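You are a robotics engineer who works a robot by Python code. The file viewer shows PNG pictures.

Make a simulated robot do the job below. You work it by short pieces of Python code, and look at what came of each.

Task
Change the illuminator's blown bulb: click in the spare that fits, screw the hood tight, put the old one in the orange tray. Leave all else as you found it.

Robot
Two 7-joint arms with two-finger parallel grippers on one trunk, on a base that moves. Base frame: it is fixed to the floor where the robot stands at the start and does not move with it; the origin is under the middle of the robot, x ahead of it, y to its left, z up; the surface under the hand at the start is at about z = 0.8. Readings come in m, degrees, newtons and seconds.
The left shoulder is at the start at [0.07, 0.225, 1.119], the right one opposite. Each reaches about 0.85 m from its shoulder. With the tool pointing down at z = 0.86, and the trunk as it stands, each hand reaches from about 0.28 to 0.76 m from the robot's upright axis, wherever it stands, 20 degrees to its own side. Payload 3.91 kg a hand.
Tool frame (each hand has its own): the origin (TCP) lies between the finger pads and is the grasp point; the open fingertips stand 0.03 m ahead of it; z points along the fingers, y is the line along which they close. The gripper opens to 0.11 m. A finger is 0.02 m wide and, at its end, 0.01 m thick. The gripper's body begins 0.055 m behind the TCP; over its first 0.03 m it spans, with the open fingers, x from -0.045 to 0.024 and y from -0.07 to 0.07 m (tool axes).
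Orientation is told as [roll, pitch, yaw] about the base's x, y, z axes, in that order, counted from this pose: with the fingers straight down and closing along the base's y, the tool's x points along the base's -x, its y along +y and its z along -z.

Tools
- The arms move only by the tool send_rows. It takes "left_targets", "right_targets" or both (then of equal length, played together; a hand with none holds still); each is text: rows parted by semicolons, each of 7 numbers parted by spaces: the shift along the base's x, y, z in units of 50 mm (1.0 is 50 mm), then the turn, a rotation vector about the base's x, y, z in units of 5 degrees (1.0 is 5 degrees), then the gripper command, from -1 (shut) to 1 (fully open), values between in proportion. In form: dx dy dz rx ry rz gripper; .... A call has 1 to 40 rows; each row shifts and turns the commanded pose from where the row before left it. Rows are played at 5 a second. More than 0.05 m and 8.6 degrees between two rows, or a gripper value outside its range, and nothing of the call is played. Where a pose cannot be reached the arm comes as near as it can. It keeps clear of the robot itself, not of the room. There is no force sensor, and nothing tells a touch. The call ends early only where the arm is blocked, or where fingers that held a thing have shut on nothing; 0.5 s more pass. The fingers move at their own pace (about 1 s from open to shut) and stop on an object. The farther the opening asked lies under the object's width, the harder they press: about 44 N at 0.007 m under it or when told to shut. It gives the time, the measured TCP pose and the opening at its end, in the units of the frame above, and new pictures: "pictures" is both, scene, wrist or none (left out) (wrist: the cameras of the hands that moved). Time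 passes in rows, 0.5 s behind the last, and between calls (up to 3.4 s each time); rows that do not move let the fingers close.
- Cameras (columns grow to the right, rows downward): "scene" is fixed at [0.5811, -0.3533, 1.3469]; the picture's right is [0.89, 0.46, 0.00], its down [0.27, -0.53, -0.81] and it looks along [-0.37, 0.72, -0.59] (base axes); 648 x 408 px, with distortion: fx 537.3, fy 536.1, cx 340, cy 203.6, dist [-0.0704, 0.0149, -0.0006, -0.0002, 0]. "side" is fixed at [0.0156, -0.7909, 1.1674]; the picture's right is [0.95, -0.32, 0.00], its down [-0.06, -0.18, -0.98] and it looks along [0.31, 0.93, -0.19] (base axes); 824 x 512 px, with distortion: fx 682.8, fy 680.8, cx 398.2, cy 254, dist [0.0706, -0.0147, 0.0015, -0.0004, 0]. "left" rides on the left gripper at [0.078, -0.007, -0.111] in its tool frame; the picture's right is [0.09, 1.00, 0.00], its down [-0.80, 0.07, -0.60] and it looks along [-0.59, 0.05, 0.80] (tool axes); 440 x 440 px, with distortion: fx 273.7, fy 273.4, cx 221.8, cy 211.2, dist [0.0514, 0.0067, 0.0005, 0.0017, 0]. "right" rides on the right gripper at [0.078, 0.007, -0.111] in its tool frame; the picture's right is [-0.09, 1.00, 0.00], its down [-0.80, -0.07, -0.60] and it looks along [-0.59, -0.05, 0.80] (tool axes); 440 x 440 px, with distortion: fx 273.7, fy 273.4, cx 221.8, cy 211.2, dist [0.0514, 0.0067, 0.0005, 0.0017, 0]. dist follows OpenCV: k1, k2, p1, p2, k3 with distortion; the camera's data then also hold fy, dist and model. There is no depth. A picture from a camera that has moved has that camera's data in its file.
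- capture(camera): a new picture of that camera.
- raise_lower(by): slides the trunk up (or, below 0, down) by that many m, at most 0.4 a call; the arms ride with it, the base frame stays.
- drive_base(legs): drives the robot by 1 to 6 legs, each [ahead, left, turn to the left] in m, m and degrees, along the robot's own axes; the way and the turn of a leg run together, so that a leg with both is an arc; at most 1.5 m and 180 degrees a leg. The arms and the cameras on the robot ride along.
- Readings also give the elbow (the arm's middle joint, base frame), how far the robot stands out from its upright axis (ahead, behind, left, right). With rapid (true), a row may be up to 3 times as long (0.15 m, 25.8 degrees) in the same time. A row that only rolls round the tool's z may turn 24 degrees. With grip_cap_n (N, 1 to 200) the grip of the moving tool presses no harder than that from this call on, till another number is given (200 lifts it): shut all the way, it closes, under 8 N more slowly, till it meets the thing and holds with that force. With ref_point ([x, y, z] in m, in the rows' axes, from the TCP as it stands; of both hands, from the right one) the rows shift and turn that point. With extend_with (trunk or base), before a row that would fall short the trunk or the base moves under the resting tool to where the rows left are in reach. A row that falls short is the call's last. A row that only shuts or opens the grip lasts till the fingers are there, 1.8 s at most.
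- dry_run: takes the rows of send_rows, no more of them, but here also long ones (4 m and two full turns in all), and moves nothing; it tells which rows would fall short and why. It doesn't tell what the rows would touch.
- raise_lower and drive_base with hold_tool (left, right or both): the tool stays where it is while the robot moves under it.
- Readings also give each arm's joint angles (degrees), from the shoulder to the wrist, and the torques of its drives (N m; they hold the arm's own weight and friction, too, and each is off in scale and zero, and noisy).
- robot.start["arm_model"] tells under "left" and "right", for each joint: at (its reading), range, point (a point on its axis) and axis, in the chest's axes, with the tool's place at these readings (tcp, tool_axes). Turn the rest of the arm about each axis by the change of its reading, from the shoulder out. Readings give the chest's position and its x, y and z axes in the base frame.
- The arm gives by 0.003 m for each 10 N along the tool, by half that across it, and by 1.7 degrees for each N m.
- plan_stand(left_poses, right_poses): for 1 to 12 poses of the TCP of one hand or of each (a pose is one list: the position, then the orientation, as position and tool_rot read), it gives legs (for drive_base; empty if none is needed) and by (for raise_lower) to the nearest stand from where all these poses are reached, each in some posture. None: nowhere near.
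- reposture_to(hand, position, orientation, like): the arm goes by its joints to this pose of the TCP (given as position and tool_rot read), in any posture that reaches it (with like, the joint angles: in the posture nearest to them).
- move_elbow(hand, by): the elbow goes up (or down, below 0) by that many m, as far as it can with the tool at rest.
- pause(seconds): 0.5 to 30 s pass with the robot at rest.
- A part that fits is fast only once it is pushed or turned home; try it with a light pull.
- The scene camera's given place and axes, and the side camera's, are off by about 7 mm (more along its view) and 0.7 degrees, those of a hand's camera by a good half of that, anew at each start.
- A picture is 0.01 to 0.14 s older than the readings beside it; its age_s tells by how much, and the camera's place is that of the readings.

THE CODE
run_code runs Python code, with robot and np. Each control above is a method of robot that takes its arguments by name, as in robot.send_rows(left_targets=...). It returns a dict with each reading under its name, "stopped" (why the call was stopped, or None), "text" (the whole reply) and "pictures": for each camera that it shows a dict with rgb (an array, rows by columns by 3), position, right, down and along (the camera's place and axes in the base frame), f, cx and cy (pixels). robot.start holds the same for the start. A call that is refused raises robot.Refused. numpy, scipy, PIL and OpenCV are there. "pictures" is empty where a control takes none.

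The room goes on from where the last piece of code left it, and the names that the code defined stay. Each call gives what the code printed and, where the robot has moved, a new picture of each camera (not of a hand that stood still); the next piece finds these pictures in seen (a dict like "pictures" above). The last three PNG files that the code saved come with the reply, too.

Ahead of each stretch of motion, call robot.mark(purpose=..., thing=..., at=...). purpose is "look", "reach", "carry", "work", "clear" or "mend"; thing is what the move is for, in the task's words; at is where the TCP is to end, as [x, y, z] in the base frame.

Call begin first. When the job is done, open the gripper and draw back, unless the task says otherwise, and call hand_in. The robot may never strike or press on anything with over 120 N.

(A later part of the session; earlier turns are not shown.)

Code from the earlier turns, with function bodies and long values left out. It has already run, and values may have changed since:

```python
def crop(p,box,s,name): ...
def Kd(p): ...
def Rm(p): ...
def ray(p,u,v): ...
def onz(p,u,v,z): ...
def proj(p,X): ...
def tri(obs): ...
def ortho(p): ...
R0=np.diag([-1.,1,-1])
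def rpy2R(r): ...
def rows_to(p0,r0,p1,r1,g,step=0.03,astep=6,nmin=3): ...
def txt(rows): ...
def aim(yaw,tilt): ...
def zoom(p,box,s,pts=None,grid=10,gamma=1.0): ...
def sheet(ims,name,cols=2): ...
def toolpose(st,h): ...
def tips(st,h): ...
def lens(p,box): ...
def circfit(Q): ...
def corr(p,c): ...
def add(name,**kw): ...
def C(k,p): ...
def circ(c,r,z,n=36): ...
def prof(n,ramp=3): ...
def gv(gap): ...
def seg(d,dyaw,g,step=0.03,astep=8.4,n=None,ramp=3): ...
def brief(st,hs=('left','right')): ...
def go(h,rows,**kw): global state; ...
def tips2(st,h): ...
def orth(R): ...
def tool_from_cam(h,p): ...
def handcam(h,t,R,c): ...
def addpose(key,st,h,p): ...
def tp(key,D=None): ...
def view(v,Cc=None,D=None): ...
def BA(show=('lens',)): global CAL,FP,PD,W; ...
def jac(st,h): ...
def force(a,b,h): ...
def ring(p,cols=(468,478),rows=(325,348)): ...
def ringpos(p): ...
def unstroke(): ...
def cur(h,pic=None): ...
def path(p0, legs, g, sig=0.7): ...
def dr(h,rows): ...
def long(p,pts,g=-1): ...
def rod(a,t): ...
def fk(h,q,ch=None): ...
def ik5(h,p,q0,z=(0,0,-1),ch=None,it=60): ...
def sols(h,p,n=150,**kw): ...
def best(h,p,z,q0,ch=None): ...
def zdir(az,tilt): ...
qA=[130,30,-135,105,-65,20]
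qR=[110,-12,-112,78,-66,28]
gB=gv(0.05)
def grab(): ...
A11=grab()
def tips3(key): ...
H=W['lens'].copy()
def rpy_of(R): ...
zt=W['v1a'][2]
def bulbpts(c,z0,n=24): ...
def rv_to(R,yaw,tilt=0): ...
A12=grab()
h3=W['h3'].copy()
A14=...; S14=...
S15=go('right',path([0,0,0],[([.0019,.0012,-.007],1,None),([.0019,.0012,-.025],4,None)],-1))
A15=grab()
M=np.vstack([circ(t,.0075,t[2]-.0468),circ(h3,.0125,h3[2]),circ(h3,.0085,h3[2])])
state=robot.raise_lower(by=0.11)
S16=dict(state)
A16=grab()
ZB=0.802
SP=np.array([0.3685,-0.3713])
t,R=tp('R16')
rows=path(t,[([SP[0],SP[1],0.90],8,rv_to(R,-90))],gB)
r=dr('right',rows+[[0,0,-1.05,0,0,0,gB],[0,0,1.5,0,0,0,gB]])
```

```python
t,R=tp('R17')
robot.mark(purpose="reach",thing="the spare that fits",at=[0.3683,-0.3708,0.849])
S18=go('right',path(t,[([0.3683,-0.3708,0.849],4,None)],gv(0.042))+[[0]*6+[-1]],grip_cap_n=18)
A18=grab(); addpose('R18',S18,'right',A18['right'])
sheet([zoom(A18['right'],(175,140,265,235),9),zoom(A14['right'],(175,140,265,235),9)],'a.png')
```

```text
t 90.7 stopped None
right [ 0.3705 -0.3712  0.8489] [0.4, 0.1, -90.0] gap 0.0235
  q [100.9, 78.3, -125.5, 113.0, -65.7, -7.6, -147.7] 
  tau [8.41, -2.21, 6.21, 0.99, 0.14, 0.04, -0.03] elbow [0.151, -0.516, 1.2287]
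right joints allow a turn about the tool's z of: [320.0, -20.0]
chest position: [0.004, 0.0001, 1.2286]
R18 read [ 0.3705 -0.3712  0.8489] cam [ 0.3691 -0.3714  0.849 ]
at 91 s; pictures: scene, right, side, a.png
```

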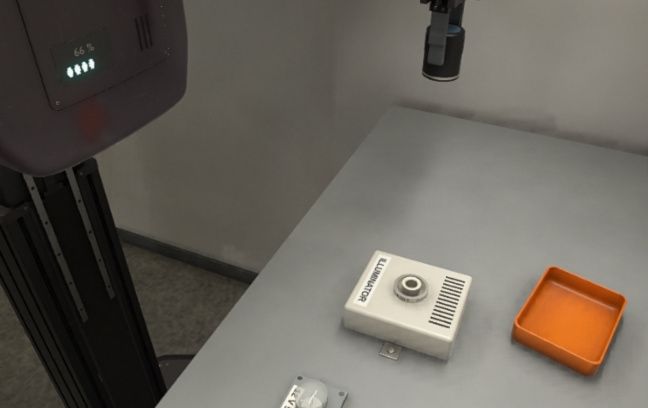

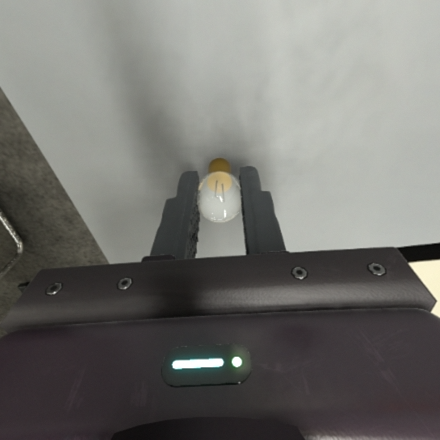

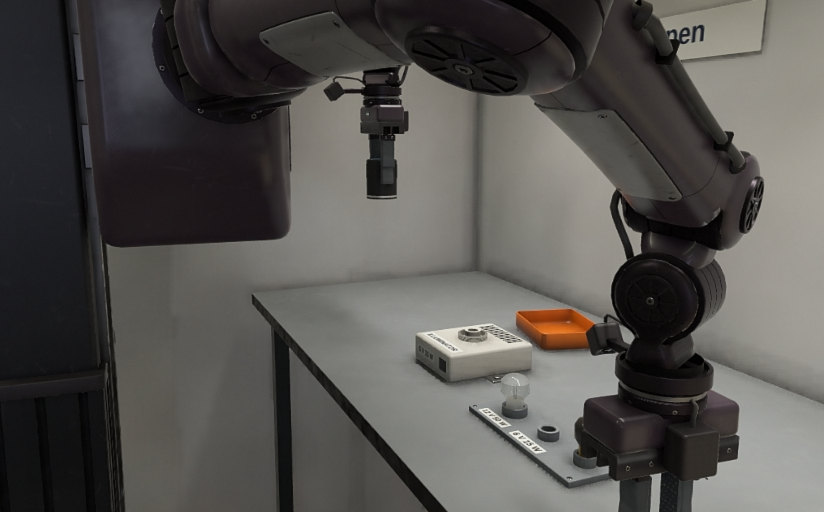

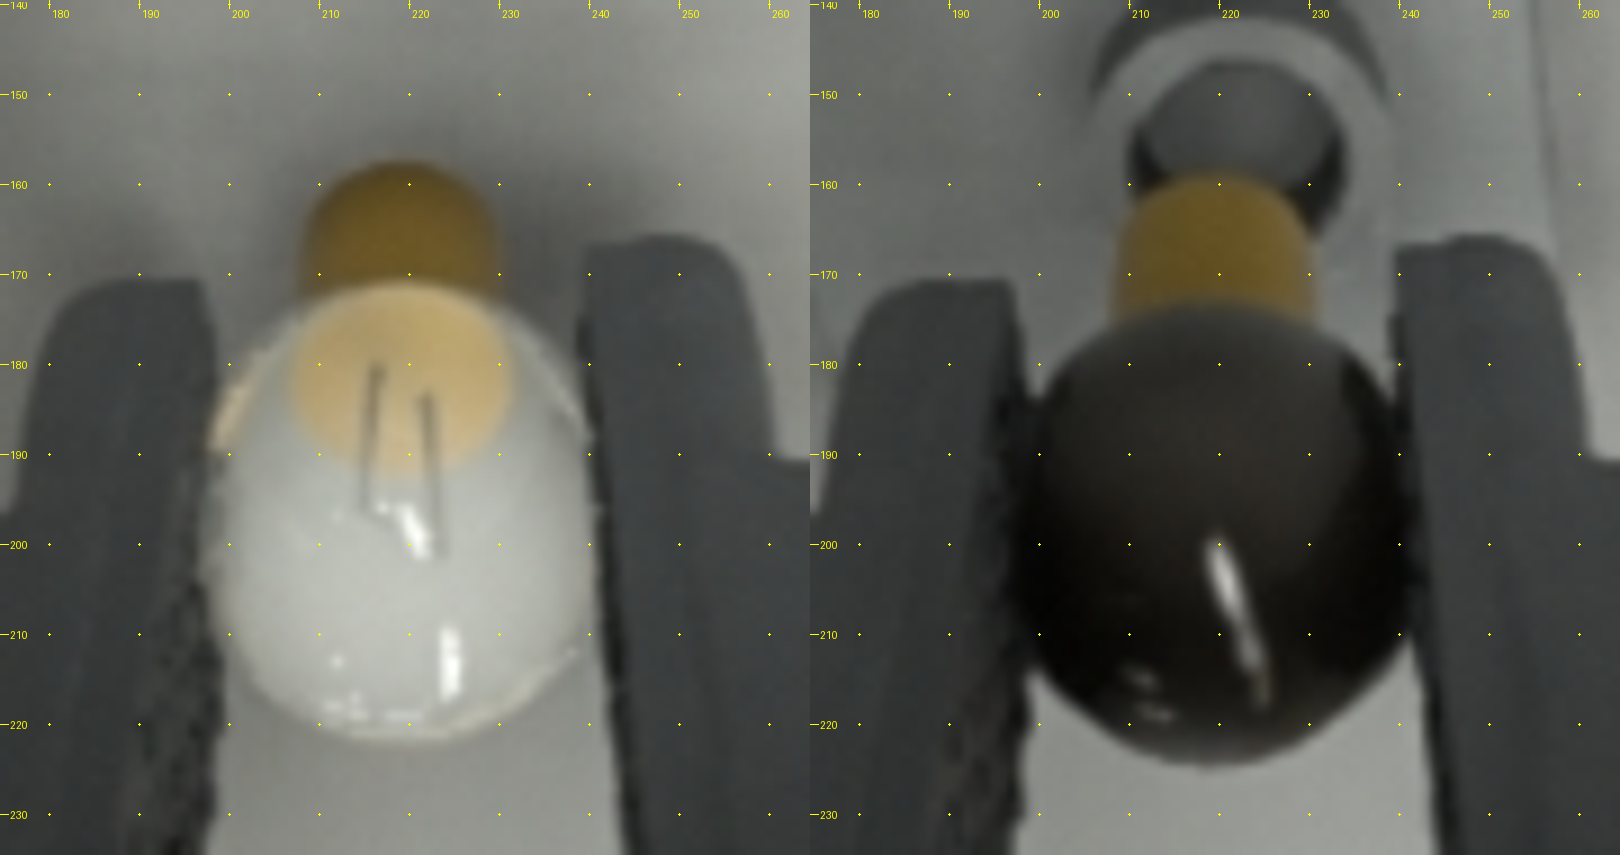

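```python
t,R=tp('R18')
rows=path(t,[(t+[0,0,.03],2,None),([0.382,-0.31,0.935],3,None),([H[0],H[1],1.024],14,rv_to(R,-90))],-1)
r=dr('right',rows); print(r)
if r.startswith('every'):
    robot.mark(purpose="carry",thing="the spare that fits",at=[float(H[0]),float(H[1]),0.914])
    go('right',rows)
    if state['stopped'] is None and np.linalg.norm(np.array(state['right_position'])-[H[0],H[1],1.024])<0.005:
        state=robot.raise_lower(by=-0.11); brief(state); S19=dict(state); A19=grab(); addpose('R19',S19,'right',A19['right'])
        t,R=tp('R19')
        M=np.vstack([circ(t,.0075,t[2]-.0478),circ(H,.0122,zt+.013),circ(H,.008,zt+.013)])
        sheet([zoom(A19['scene'],(385,240,440,305),12,proj(view('scene'),M)),zoom(A19['side'],(445,280,500,345),12,proj(view('side'),M)),zoom(A19['right'],(185,125,255,215),9,proj(view('R19'),M))],'b.png',3)
```

```text
every row is in reach
t 96.0 stopped None
right [0.4376 0.1244 1.0239] [0.4, 0.1, -90.0] gap 0.0235
  q [116.1, -11.0, -108.9, 79.0, -71.0, 29.1, -89.4] 
  tau [15.63, 3.8, 5.88, -4.53, -0.01, 0.07, -0.01] elbow [0.332, -0.1516, 1.3498]
right joints allow a turn about the tool's z of: [260.0, -90.0]
chest position: [0.0047, 0.0027, 1.2278]
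t 97.9 stopped None
left [0.3709 0.3695 0.9815] [-0.2, 0.0, -0.1] gap 0.0532
  q [-0.3, 127.6, 5.8, 123.0, -70.9, 33.5, 130.8] 
  tau [7.01, 8.3, 7.92, -6.03, 0.16, -0.21, -0.08] elbow [0.09, 0.4597, 1.3008]
right [0.436  0.125  0.9152] [0.0, -0.1, -89.9] gap 0.0235
  q [116.5, -11.2, -109.2, 78.8, -70.8, 29.8, -89.4] 
  tau [14.86, 3.85, 5.76, -4.68, 0.13, -0.09, 0.01] elbow [0.3331, -0.1502, 1.2447]
chest position: [0.002, 0.0017, 1.1178]
R19 read [0.436  0.125  0.9152] cam [0.437  0.1237 0.9135]
at 98 s; pictures: scene, right, left, side, b.png
```

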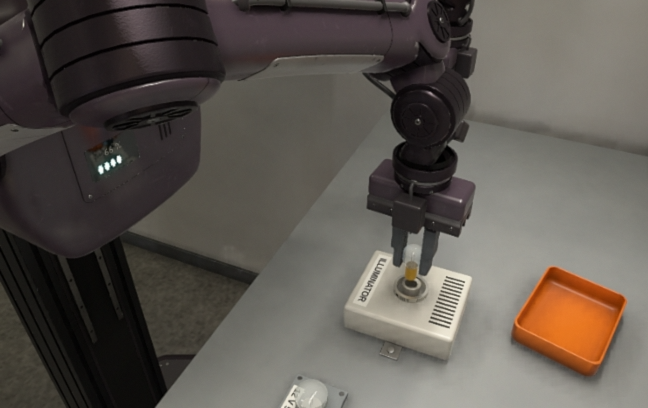

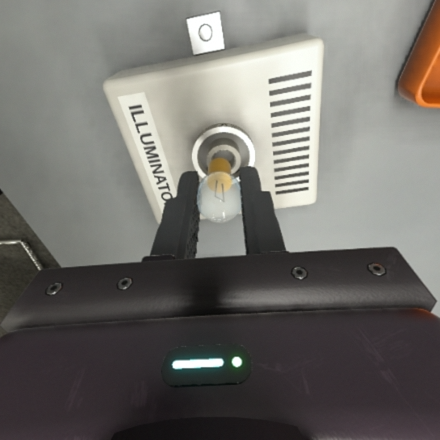

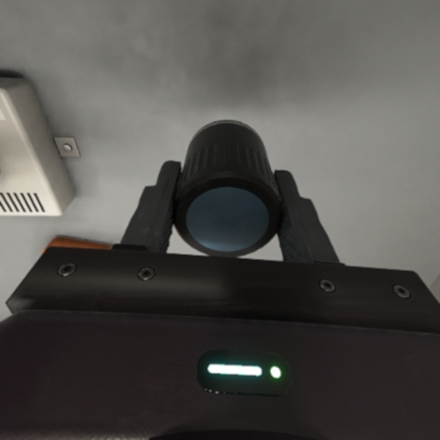

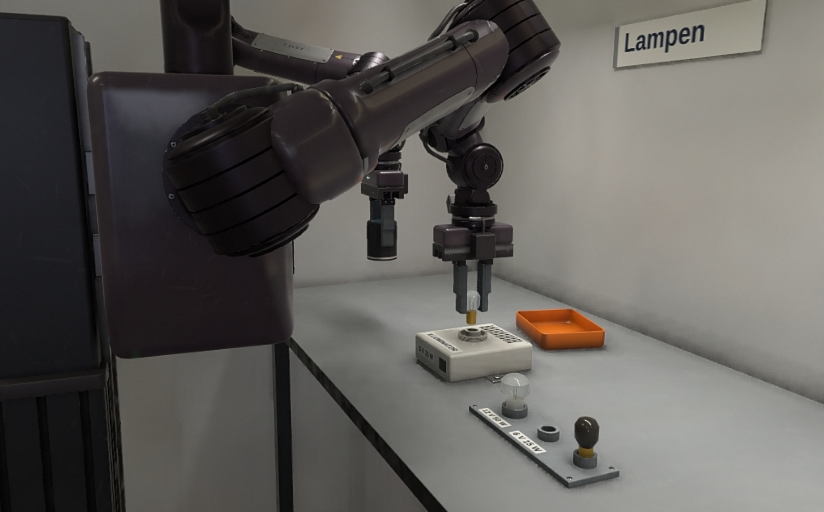

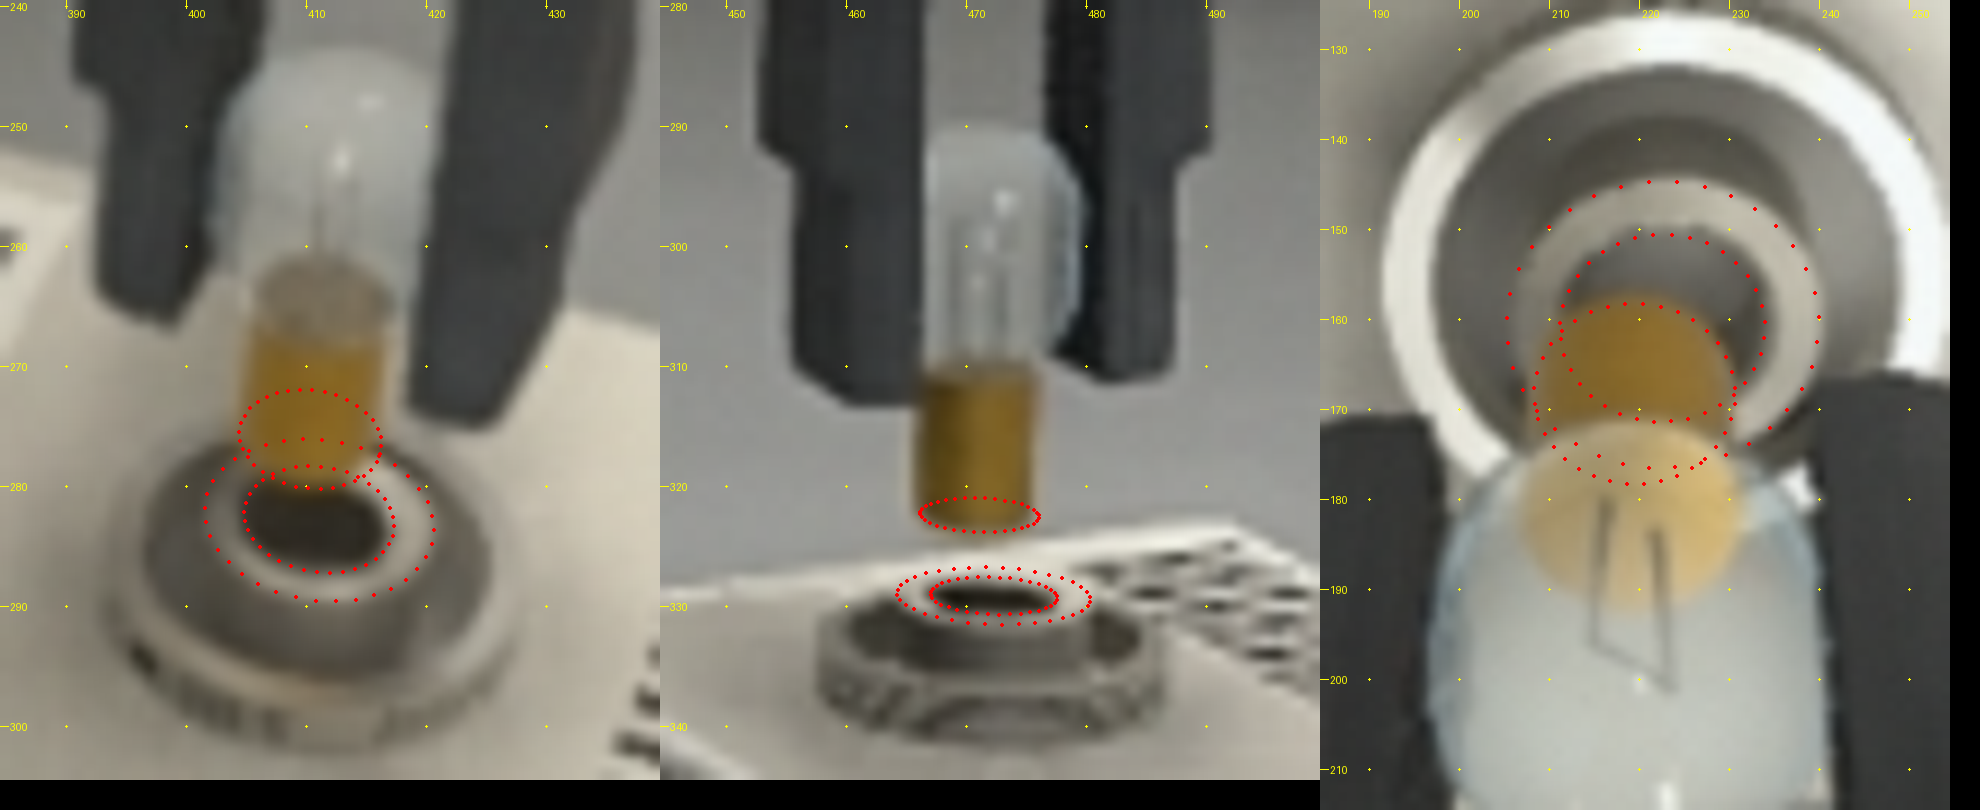

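```python
robot.mark(purpose="work",thing="the spare that fits",at=[float(H[0]),float(H[1]),0.891])
S20=go('right',path([0,0,0],[([.0024,-.0003,-.005],1,None),([.0024,-.0003,-.016],3,None)],-1))
A20=grab(); force(S19,S20,'right')
def socksheet(As,name):
    sheet([z for A in As for z in (zoom(A['scene'],(385,245,440,305),11),zoom(A['side'],(445,285,500,345),11),zoom(A['right'],(180,135,260,228),7))],name,3)
socksheet([A20],'c.png')
```

```text
t 99.4 stopped None
right [0.4393 0.1246 0.8975] [0.0, -0.2, -89.9] gap 0.0235
  q [114.7, -11.8, -110.6, 78.1, -69.7, 28.6, -89.4] 
  tau [15.21, 4.28, 6.43, -4.13, 0.52, -0.14, 0.06] elbow [0.3363, -0.1467, 1.2314]
right joints allow a turn about the tool's z of: [270.0, -90.0]
chest position: [0.0022, 0.0017, 1.1178]
force by arm [0.1 1.3 0.8] resid [ 0.06  0.62  0.05  0.79  0.07 -0.03  0.05]
at 99 s; pictures: scene, right, side, c.png
```

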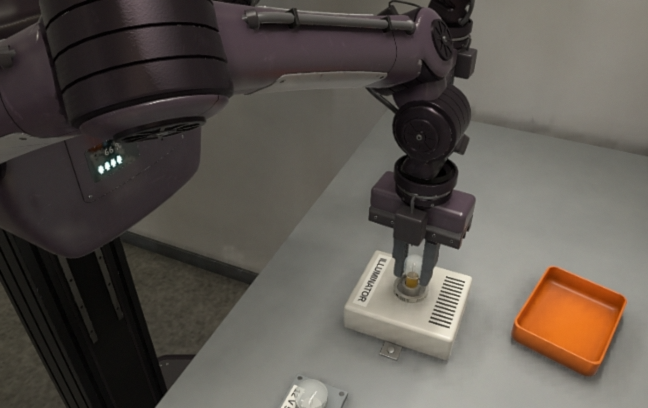

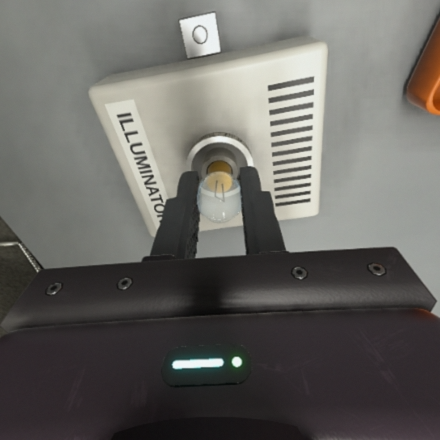

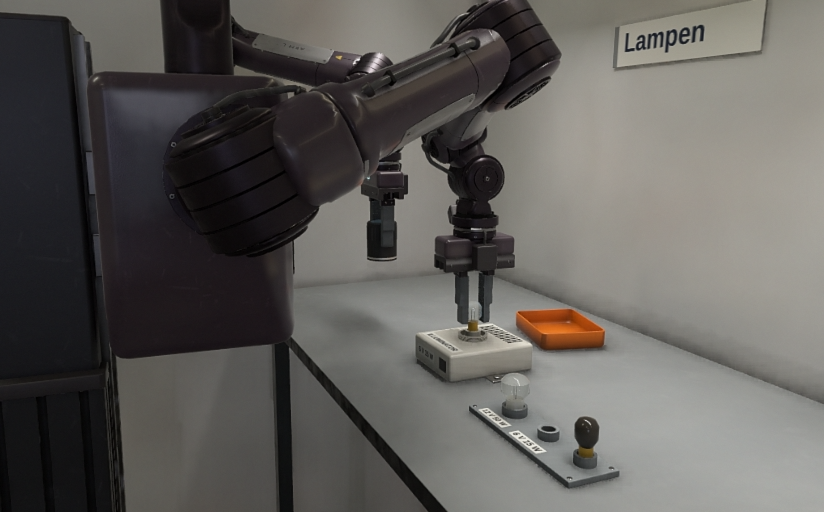

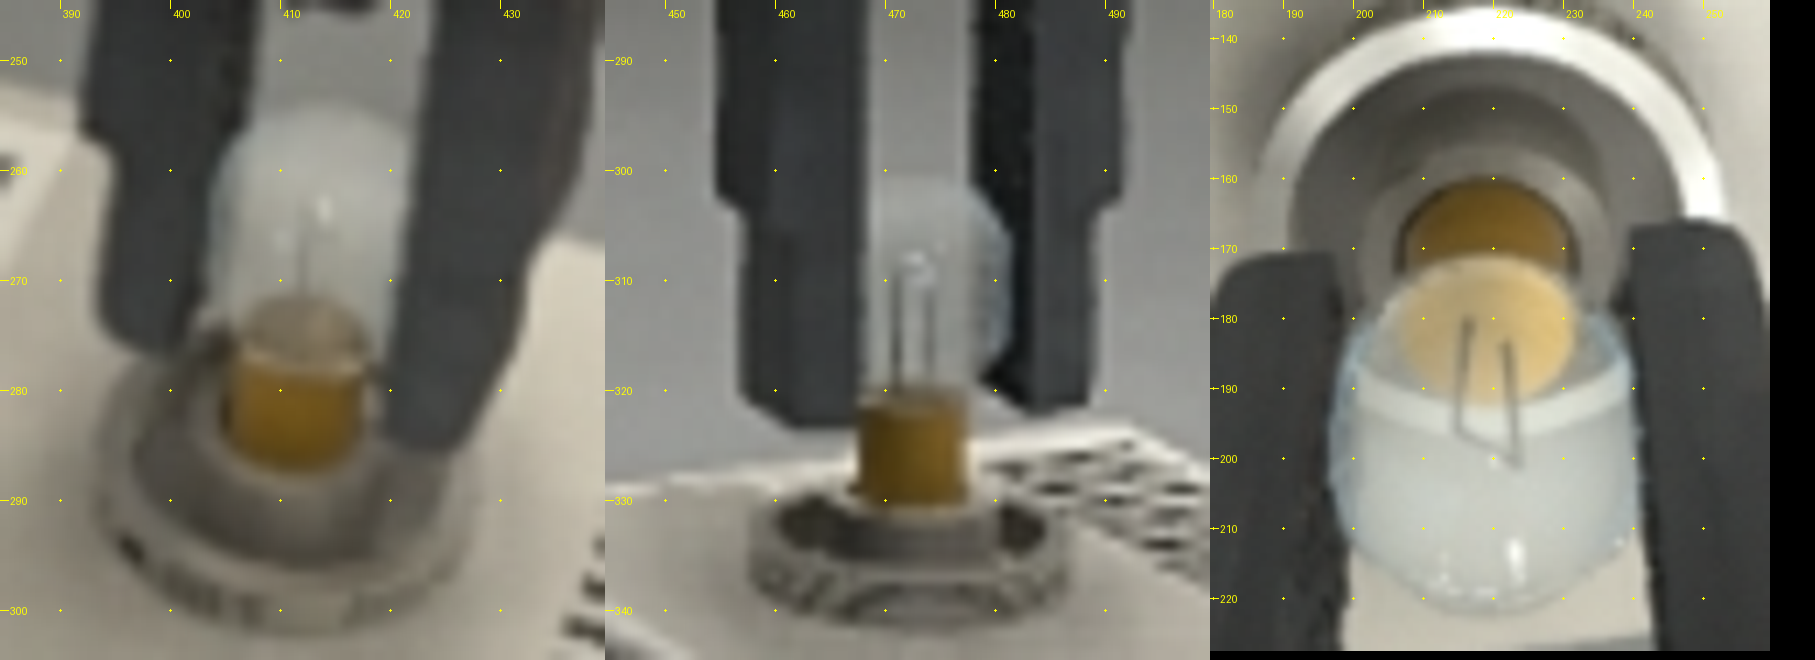

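```python
S21=go('right',path([0,0,0],[([0,0,-.012],4,None)],-1))
A21=grab(); force(S20,S21,'right')
socksheet([A21,A12],'d.png')
def brass(A): a=np.asarray(A['side']['rgb']).astype(float)[317:333,470:476].mean(1); return (a[:,0]-a[:,2]).round(0)
for A in (A11,A12,A20,A21): print(brass(A))
```

```text
t 100.7 stopped None
right [0.4388 0.1233 0.8914] [0.1, -0.1, -89.9] gap 0.0235
  q [114.0, -11.8, -111.0, 78.2, -69.0, 27.8, -89.3] 
  tau [10.38, 1.86, 3.57, -3.08, 0.88, -0.31, 0.13] elbow [0.3376, -0.1439, 1.2295]
right joints allow a turn about the tool's z of: [270.0, -90.0]
chest position: [0.0021, 0.0022, 1.1181]
force by arm [  1.1   1.7 -13.7] resid [-0.06 -0.42 -0.02 -0.57 -0.05  0.02  0.07]
[ 6.  6.  6.  6.  7.  7.  7. 10. 22. 43. 62. 70. 66. 53. 36. 20.]
[ 5.  5.  5.  5.  5.  4.  5.  8. 18. 38. 55. 62. 59. 48. 32. 18.]
[ 5.  7. 13. 22. 34. 48. 61. 68. 70. 70. 68. 67. 62. 51. 34. 19.]
[ 3.  4.  4.  5.  6.  9. 14. 22. 32. 45. 57. 63. 62. 51. 34. 19.]
at 101 s; pictures: scene, right, side, d.png
```

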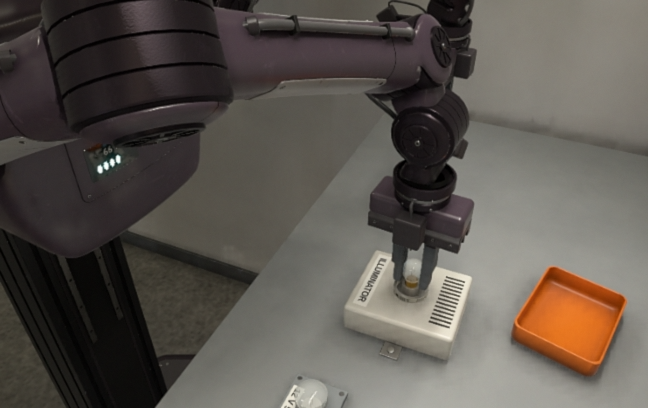

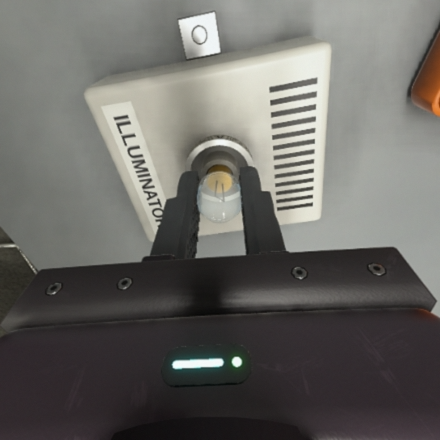

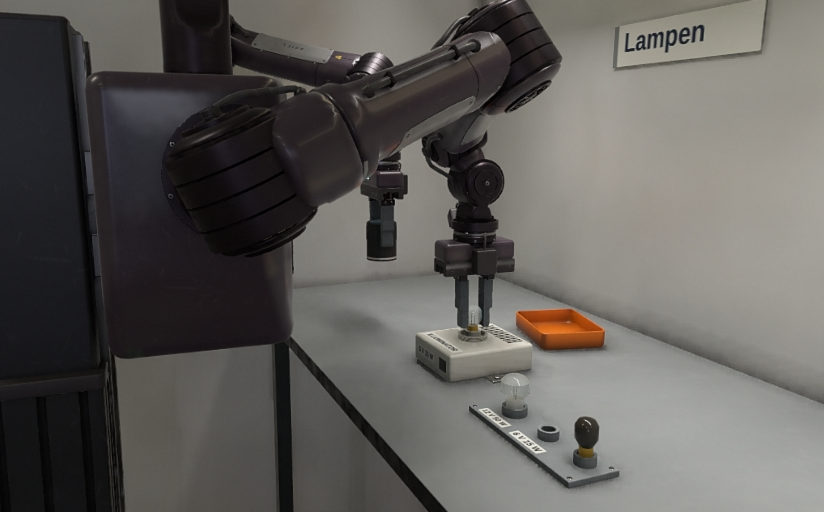

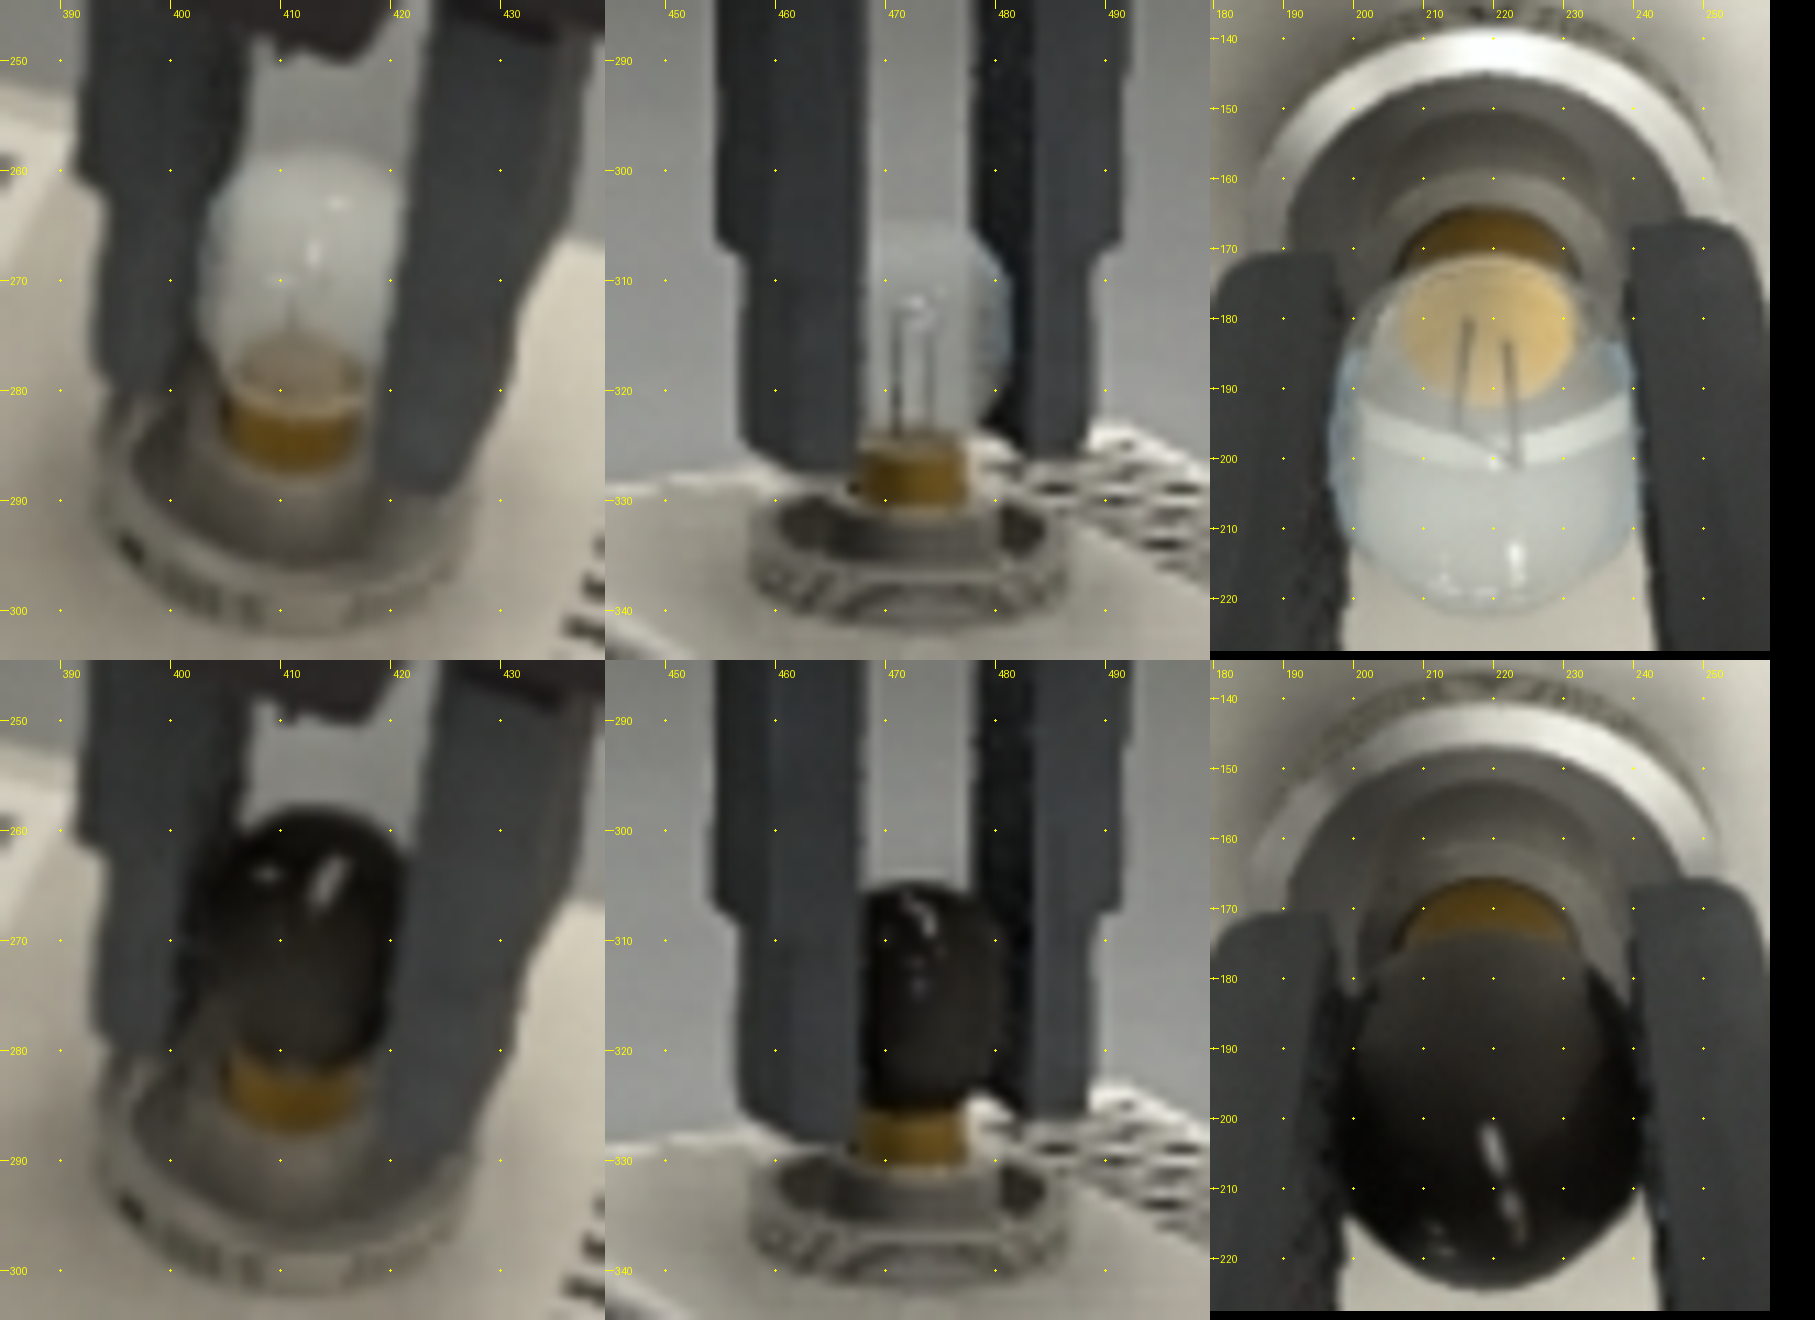

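```python
robot.mark(purpose="work",thing="the spare that fits",at=[float(H[0]),float(H[1]),0.893])
S22=go('right',path([0,0,0],[([0,0,.0072],2,None)],-1))
A22=grab(); force(S20,S22,'right'); force(S19,S22,'right')
socksheet([A21,A22],'a.png')
for A in (A21,A22): print(brass(A))
```

```text
t 101.7 stopped None
right [0.4388 0.1233 0.8914] [0.2, -0.1, -89.8] gap 0.0235
  q [114.1, -11.5, -110.8, 78.8, -69.1, 27.6, -89.1] 
  tau [17.62, 4.65, 8.11, -4.46, 0.14, 0.24, 0.13] elbow [0.3385, -0.1473, 1.2311]
right joints allow a turn about the tool's z of: [270.0, -90.0]
chest position: [0.0048, 0.0028, 1.1166]
force by arm [-2.2 -1.5  7.6] resid [ 0.14 -0.36 -0.01 -0.02 -0.03 -0.03  0.07]
force by arm [-2.2 -0.2  8.3] resid [ 0.2   0.26  0.03  0.76  0.04 -0.07  0.12]
[ 3.  4.  4.  5.  6.  9. 14. 22. 32. 45. 57. 63. 62. 51. 34. 19.]
[ 4.  4.  4.  5.  6.  8. 13. 22. 34. 47. 58. 63. 61. 51. 34. 18.]
at 102 s; pictures: scene, side, a.png
```

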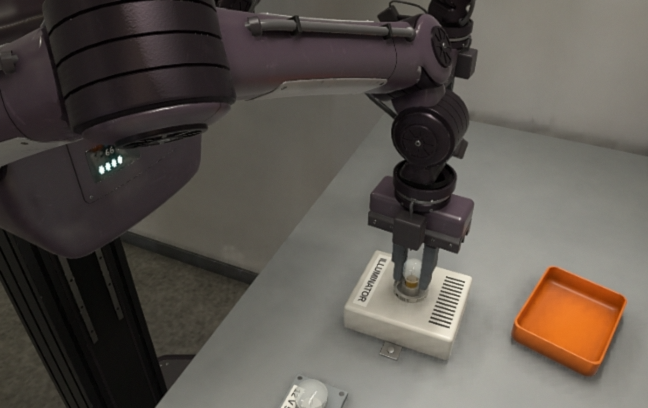

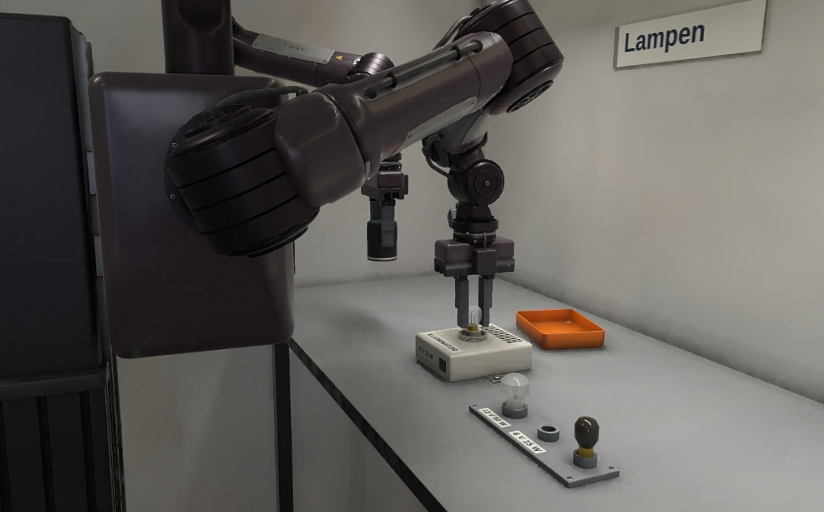

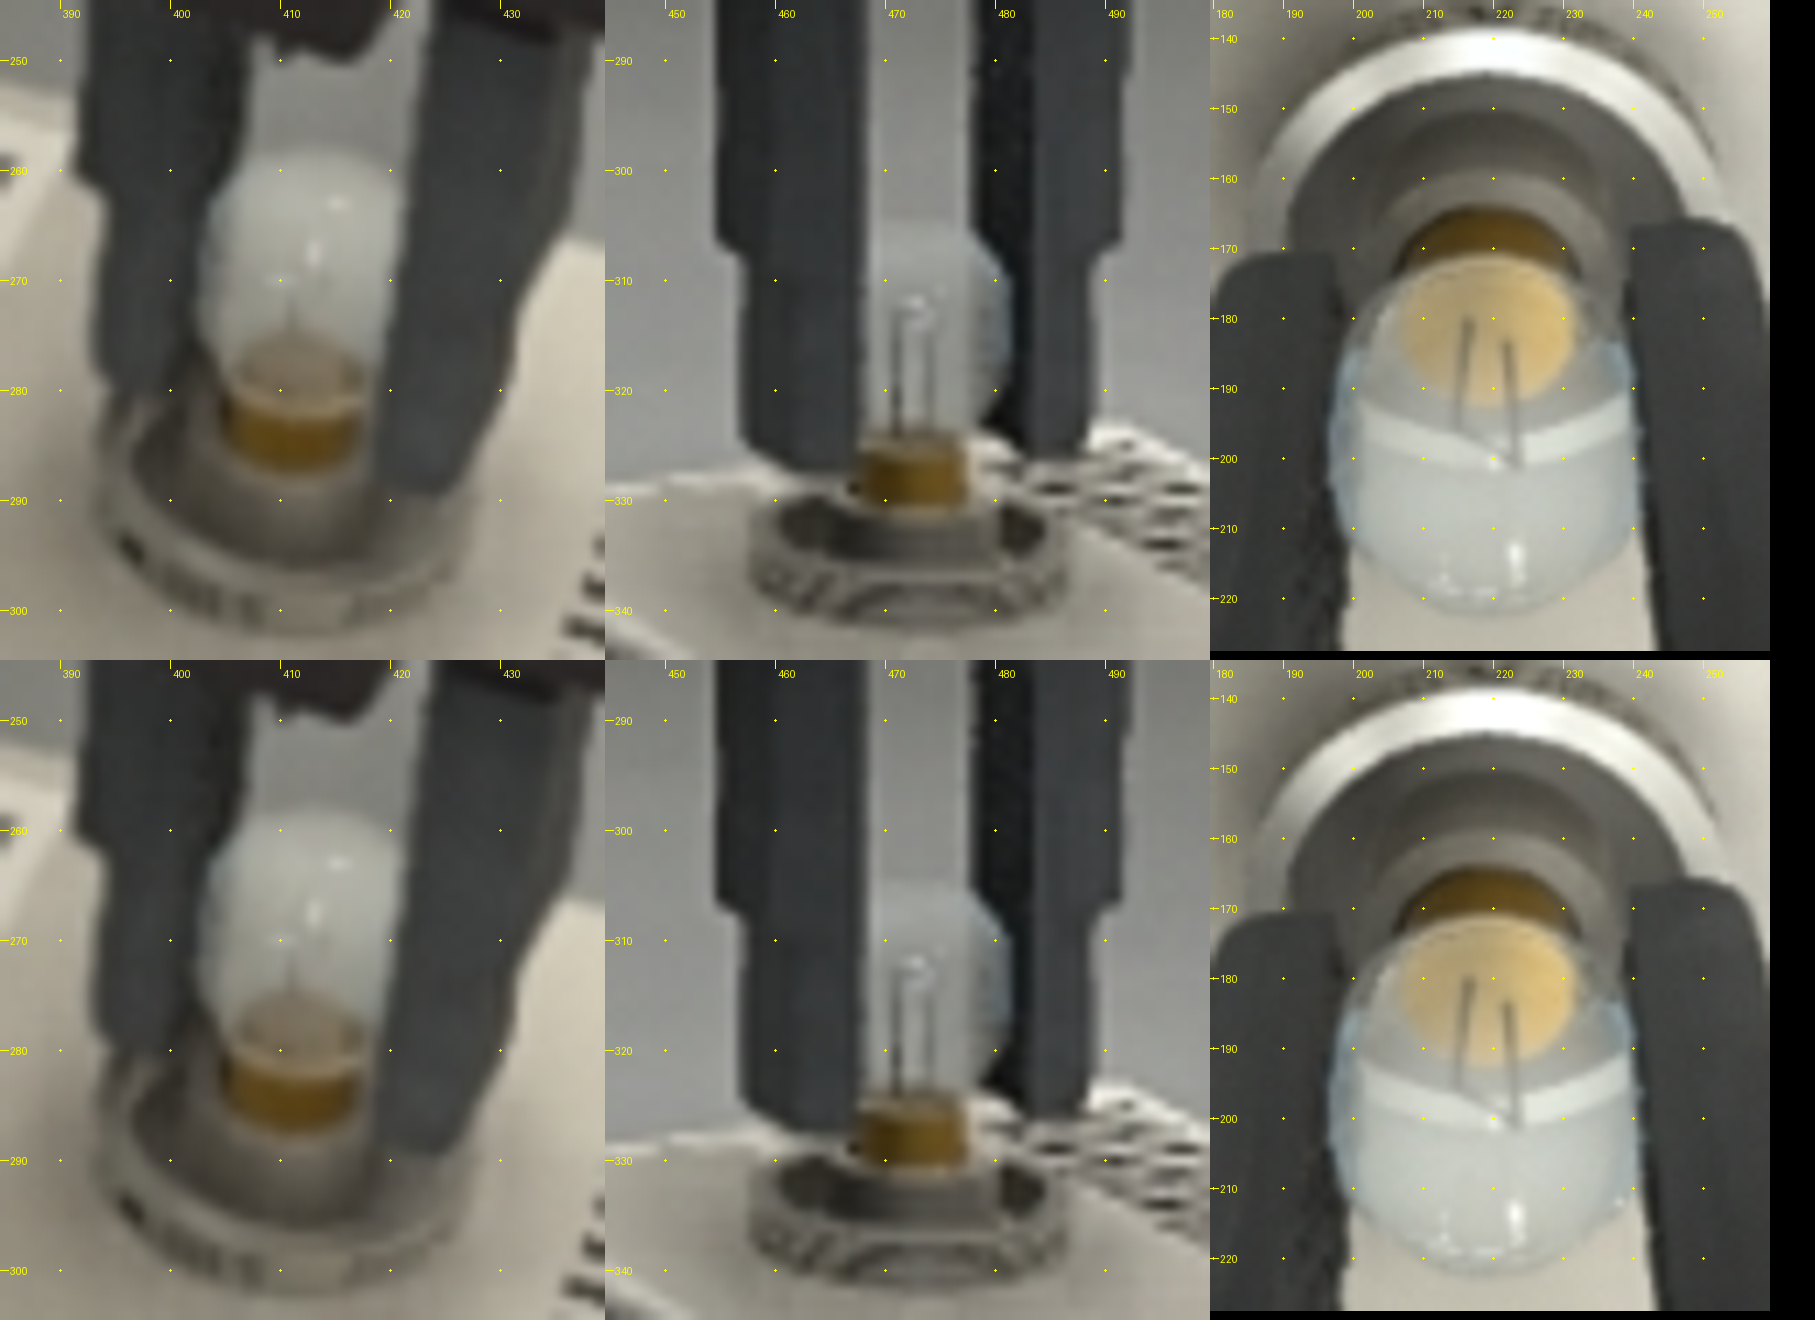

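```python
OB=np.array([0.4166,-0.2085,0.8435])  # middle of old bulb's glass
TB=np.array([0.622,0.188,0.8435-0.004])
pr=cur('right')
for tilt in (30,35,40):
  for az1,az2 in ((90,45),(45,45),(60,36)):
    z1,z2=zdir(az1,tilt),zdir(az2,tilt); r1,r2=aim(az1-180,-tilt),aim(az2-180,-tilt)
    assert np.allclose((r1.as_matrix()@R0)[:,2],z1)
    g1=OB-0.014*z1; g2=TB-0.014*z2
    v1=(r1*aim(-90,0).inv()).as_rotvec(degrees=True); v2=(r2*r1.inv()).as_rotvec(degrees=True)
    rows=long(pr,[pr+[0,0,.055],(0.42,-0.12,0.95,*(v1*.7)),(*(g1-0.055*z1),*(v1*.3)),g1,g1+[0,0,.07],(0.57,0.05,0.93,*v2),g2+[0,0,.06],g2,g2+[0,0,.06]],gB)
    print(tilt,az1,az2,[round(best('right',p,z,q)[0]) for p,z,q in((g1,z1,qA),(g1+[0,0,.07],z1,qA),(g2,z2,qR),(g2+[0,0,.06],z2,qR))],dr('right',rows)[:150])
```

```text
30 90 45 [27, 22, 11, 11] every row is in reach
30 45 45 [12, 9, 11, 11] every row is in reach
30 60 36 [17, 14, 9, 9] every row is in reach
35 90 45 [29, 24, 16, 16] every row is in reach
35 45 45 [12, 8, 16, 16] every row is in reach
35 60 36 [17, 14, 15, 14] every row is in reach
40 90 45 [30, 26, 21, 21] every row is in reach
40 45 45 [9, 5, 21, 21] every row is in reach
40 60 36 [17, 12, 19, 19] every row is in reach
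at 102 s; pictures: scene, side
```

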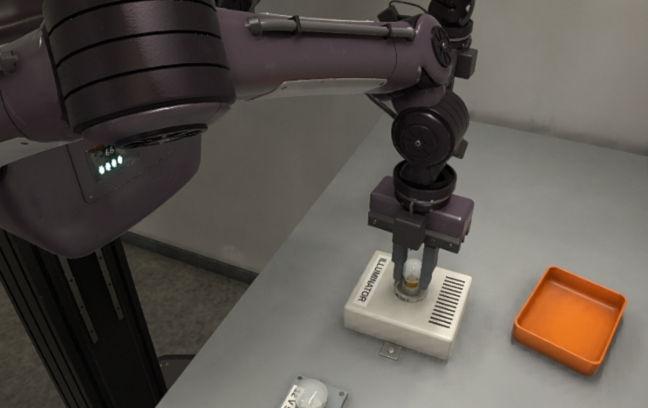

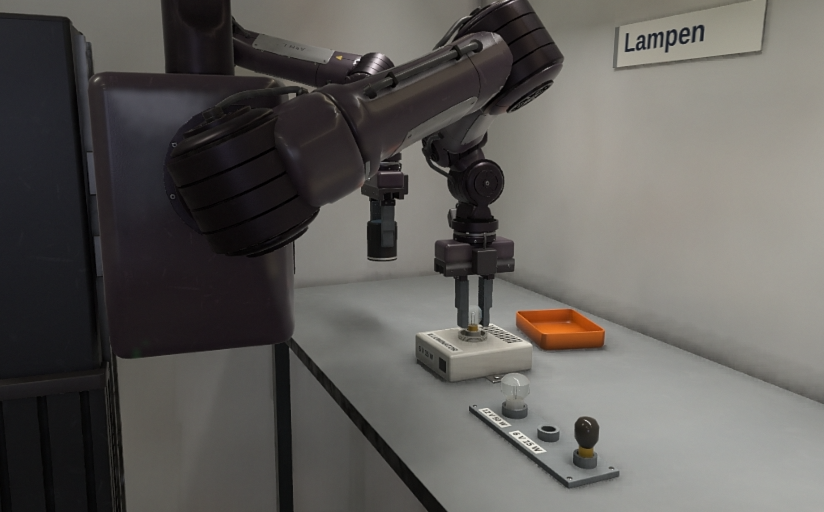

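```python
tilt=32; z1,z2=zdir(90,tilt),zdir(45,tilt); r1,r2=aim(-90,-tilt),aim(-135,-tilt); g1=OB-0.014*z1
v1=(r1*aim(-90,0).inv()).as_rotvec(degrees=True)
pl=cur('left'); print(pl)
rr=[[0,0,-.002/.05,0,0,0,-1],[0]*6+[gB]]+path(pr,[(pr+[0,0,.058],3,None),([0.422,-0.14,0.94],8,v1*.7),(g1-0.055*z1,4,v1*.3)],gB)
rl=[[0]*6+[-1]]*9+path(pl,[([H[0]-.0005,H[1]+.0005,0.968],9,None)],-1)
n=max(len(rl),len(rr)); rl+=[[0]*6+[-1]]*(n-len(rl)); rr+=[[0]*6+[gB]]*(n-len(rr))
r=robot.dry_run(left_targets=txt(rl),right_targets=txt(rr))['text']; print(r)
if r.startswith('every'):
    robot.mark(purpose="clear",thing="the spare that fits",at=[float(v) for v in pr])
    go('right',rr[:2])
    robot.mark(purpose="carry",thing="the hood",at=[float(H[0]),float(H[1]),0.968])
    state=robot.send_rows(left_targets=txt(rl[2:]),right_targets=txt(rr[2:])); brief(state); S23=dict(state); A23=grab()
    addpose('L23',S23,'left',A23['left']); addpose('R23',S23,'right',A23['right'])
    t,R=tp('L23')
    M=np.vstack([circ(t,.0265,t[2]-.0566),circ(H,.0225,zt+.0073),circ(H,.018,zt+.0073)])
    sheet([zoom(A23['scene'],(380,230,450,310),9,proj(view('scene'),M)),zoom(A23['side'],(440,270,510,350),9,proj(view('side'),M)),zoom(A23['left'],(180,80,280,190),7,proj(view('L23'),M))],'b.png',3)
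```

```text
[0.3709 0.3706 0.9801]
every row is in reach
t 102.8 stopped None
right [0.4387 0.1237 0.8913] [0.2, -0.2, -89.8] gap 0.0504
  q [114.0, -11.7, -110.9, 78.5, -69.1, 27.8, -89.2] 
  tau [14.97, 3.59, 5.82, -4.39, 0.05, 0.05, -0.01] elbow [0.3397, -0.148, 1.2321]
right joints allow a turn about the tool's z of: [270.0, -90.0]
chest position: [0.0032, 0.0024, 1.1171]
t 107.5 stopped None
left [0.4378 0.1241 0.9702] [-0.3, 0.0, -0.1] gap 0.0532
  q [-54.2, 146.2, 69.3, 111.2, -79.2, 27.2, 164.7] 
  tau [13.3, 1.14, 9.78, -4.94, 0.14, -0.24, -0.06] elbow [0.2851, 0.3776, 1.2671]
right [ 0.4179 -0.2438  0.9031] [0.0, 31.9, -89.7] gap 0.0504
  q [120.0, 76.6, -120.4, 116.1, -64.2, 29.6, -135.6] 
  tau [10.4, -4.21, 7.65, -0.96, 0.74, 0.39, 0.03] elbow [0.1519, -0.5144, 1.1538]
left joints allow a turn about the tool's z of: [330.0, 0.0]
right joints allow a turn about the tool's z of: [310.0, -40.0]
chest position: [0.0046, -0.0006, 1.118]
L23 read [0.4378 0.1241 0.9702] cam [0.4384 0.1254 0.9706]
R23 read [ 0.4179 -0.2438  0.9031] cam [ 0.4179 -0.2449  0.9027]
at 108 s; pictures: scene, right, left, side
```

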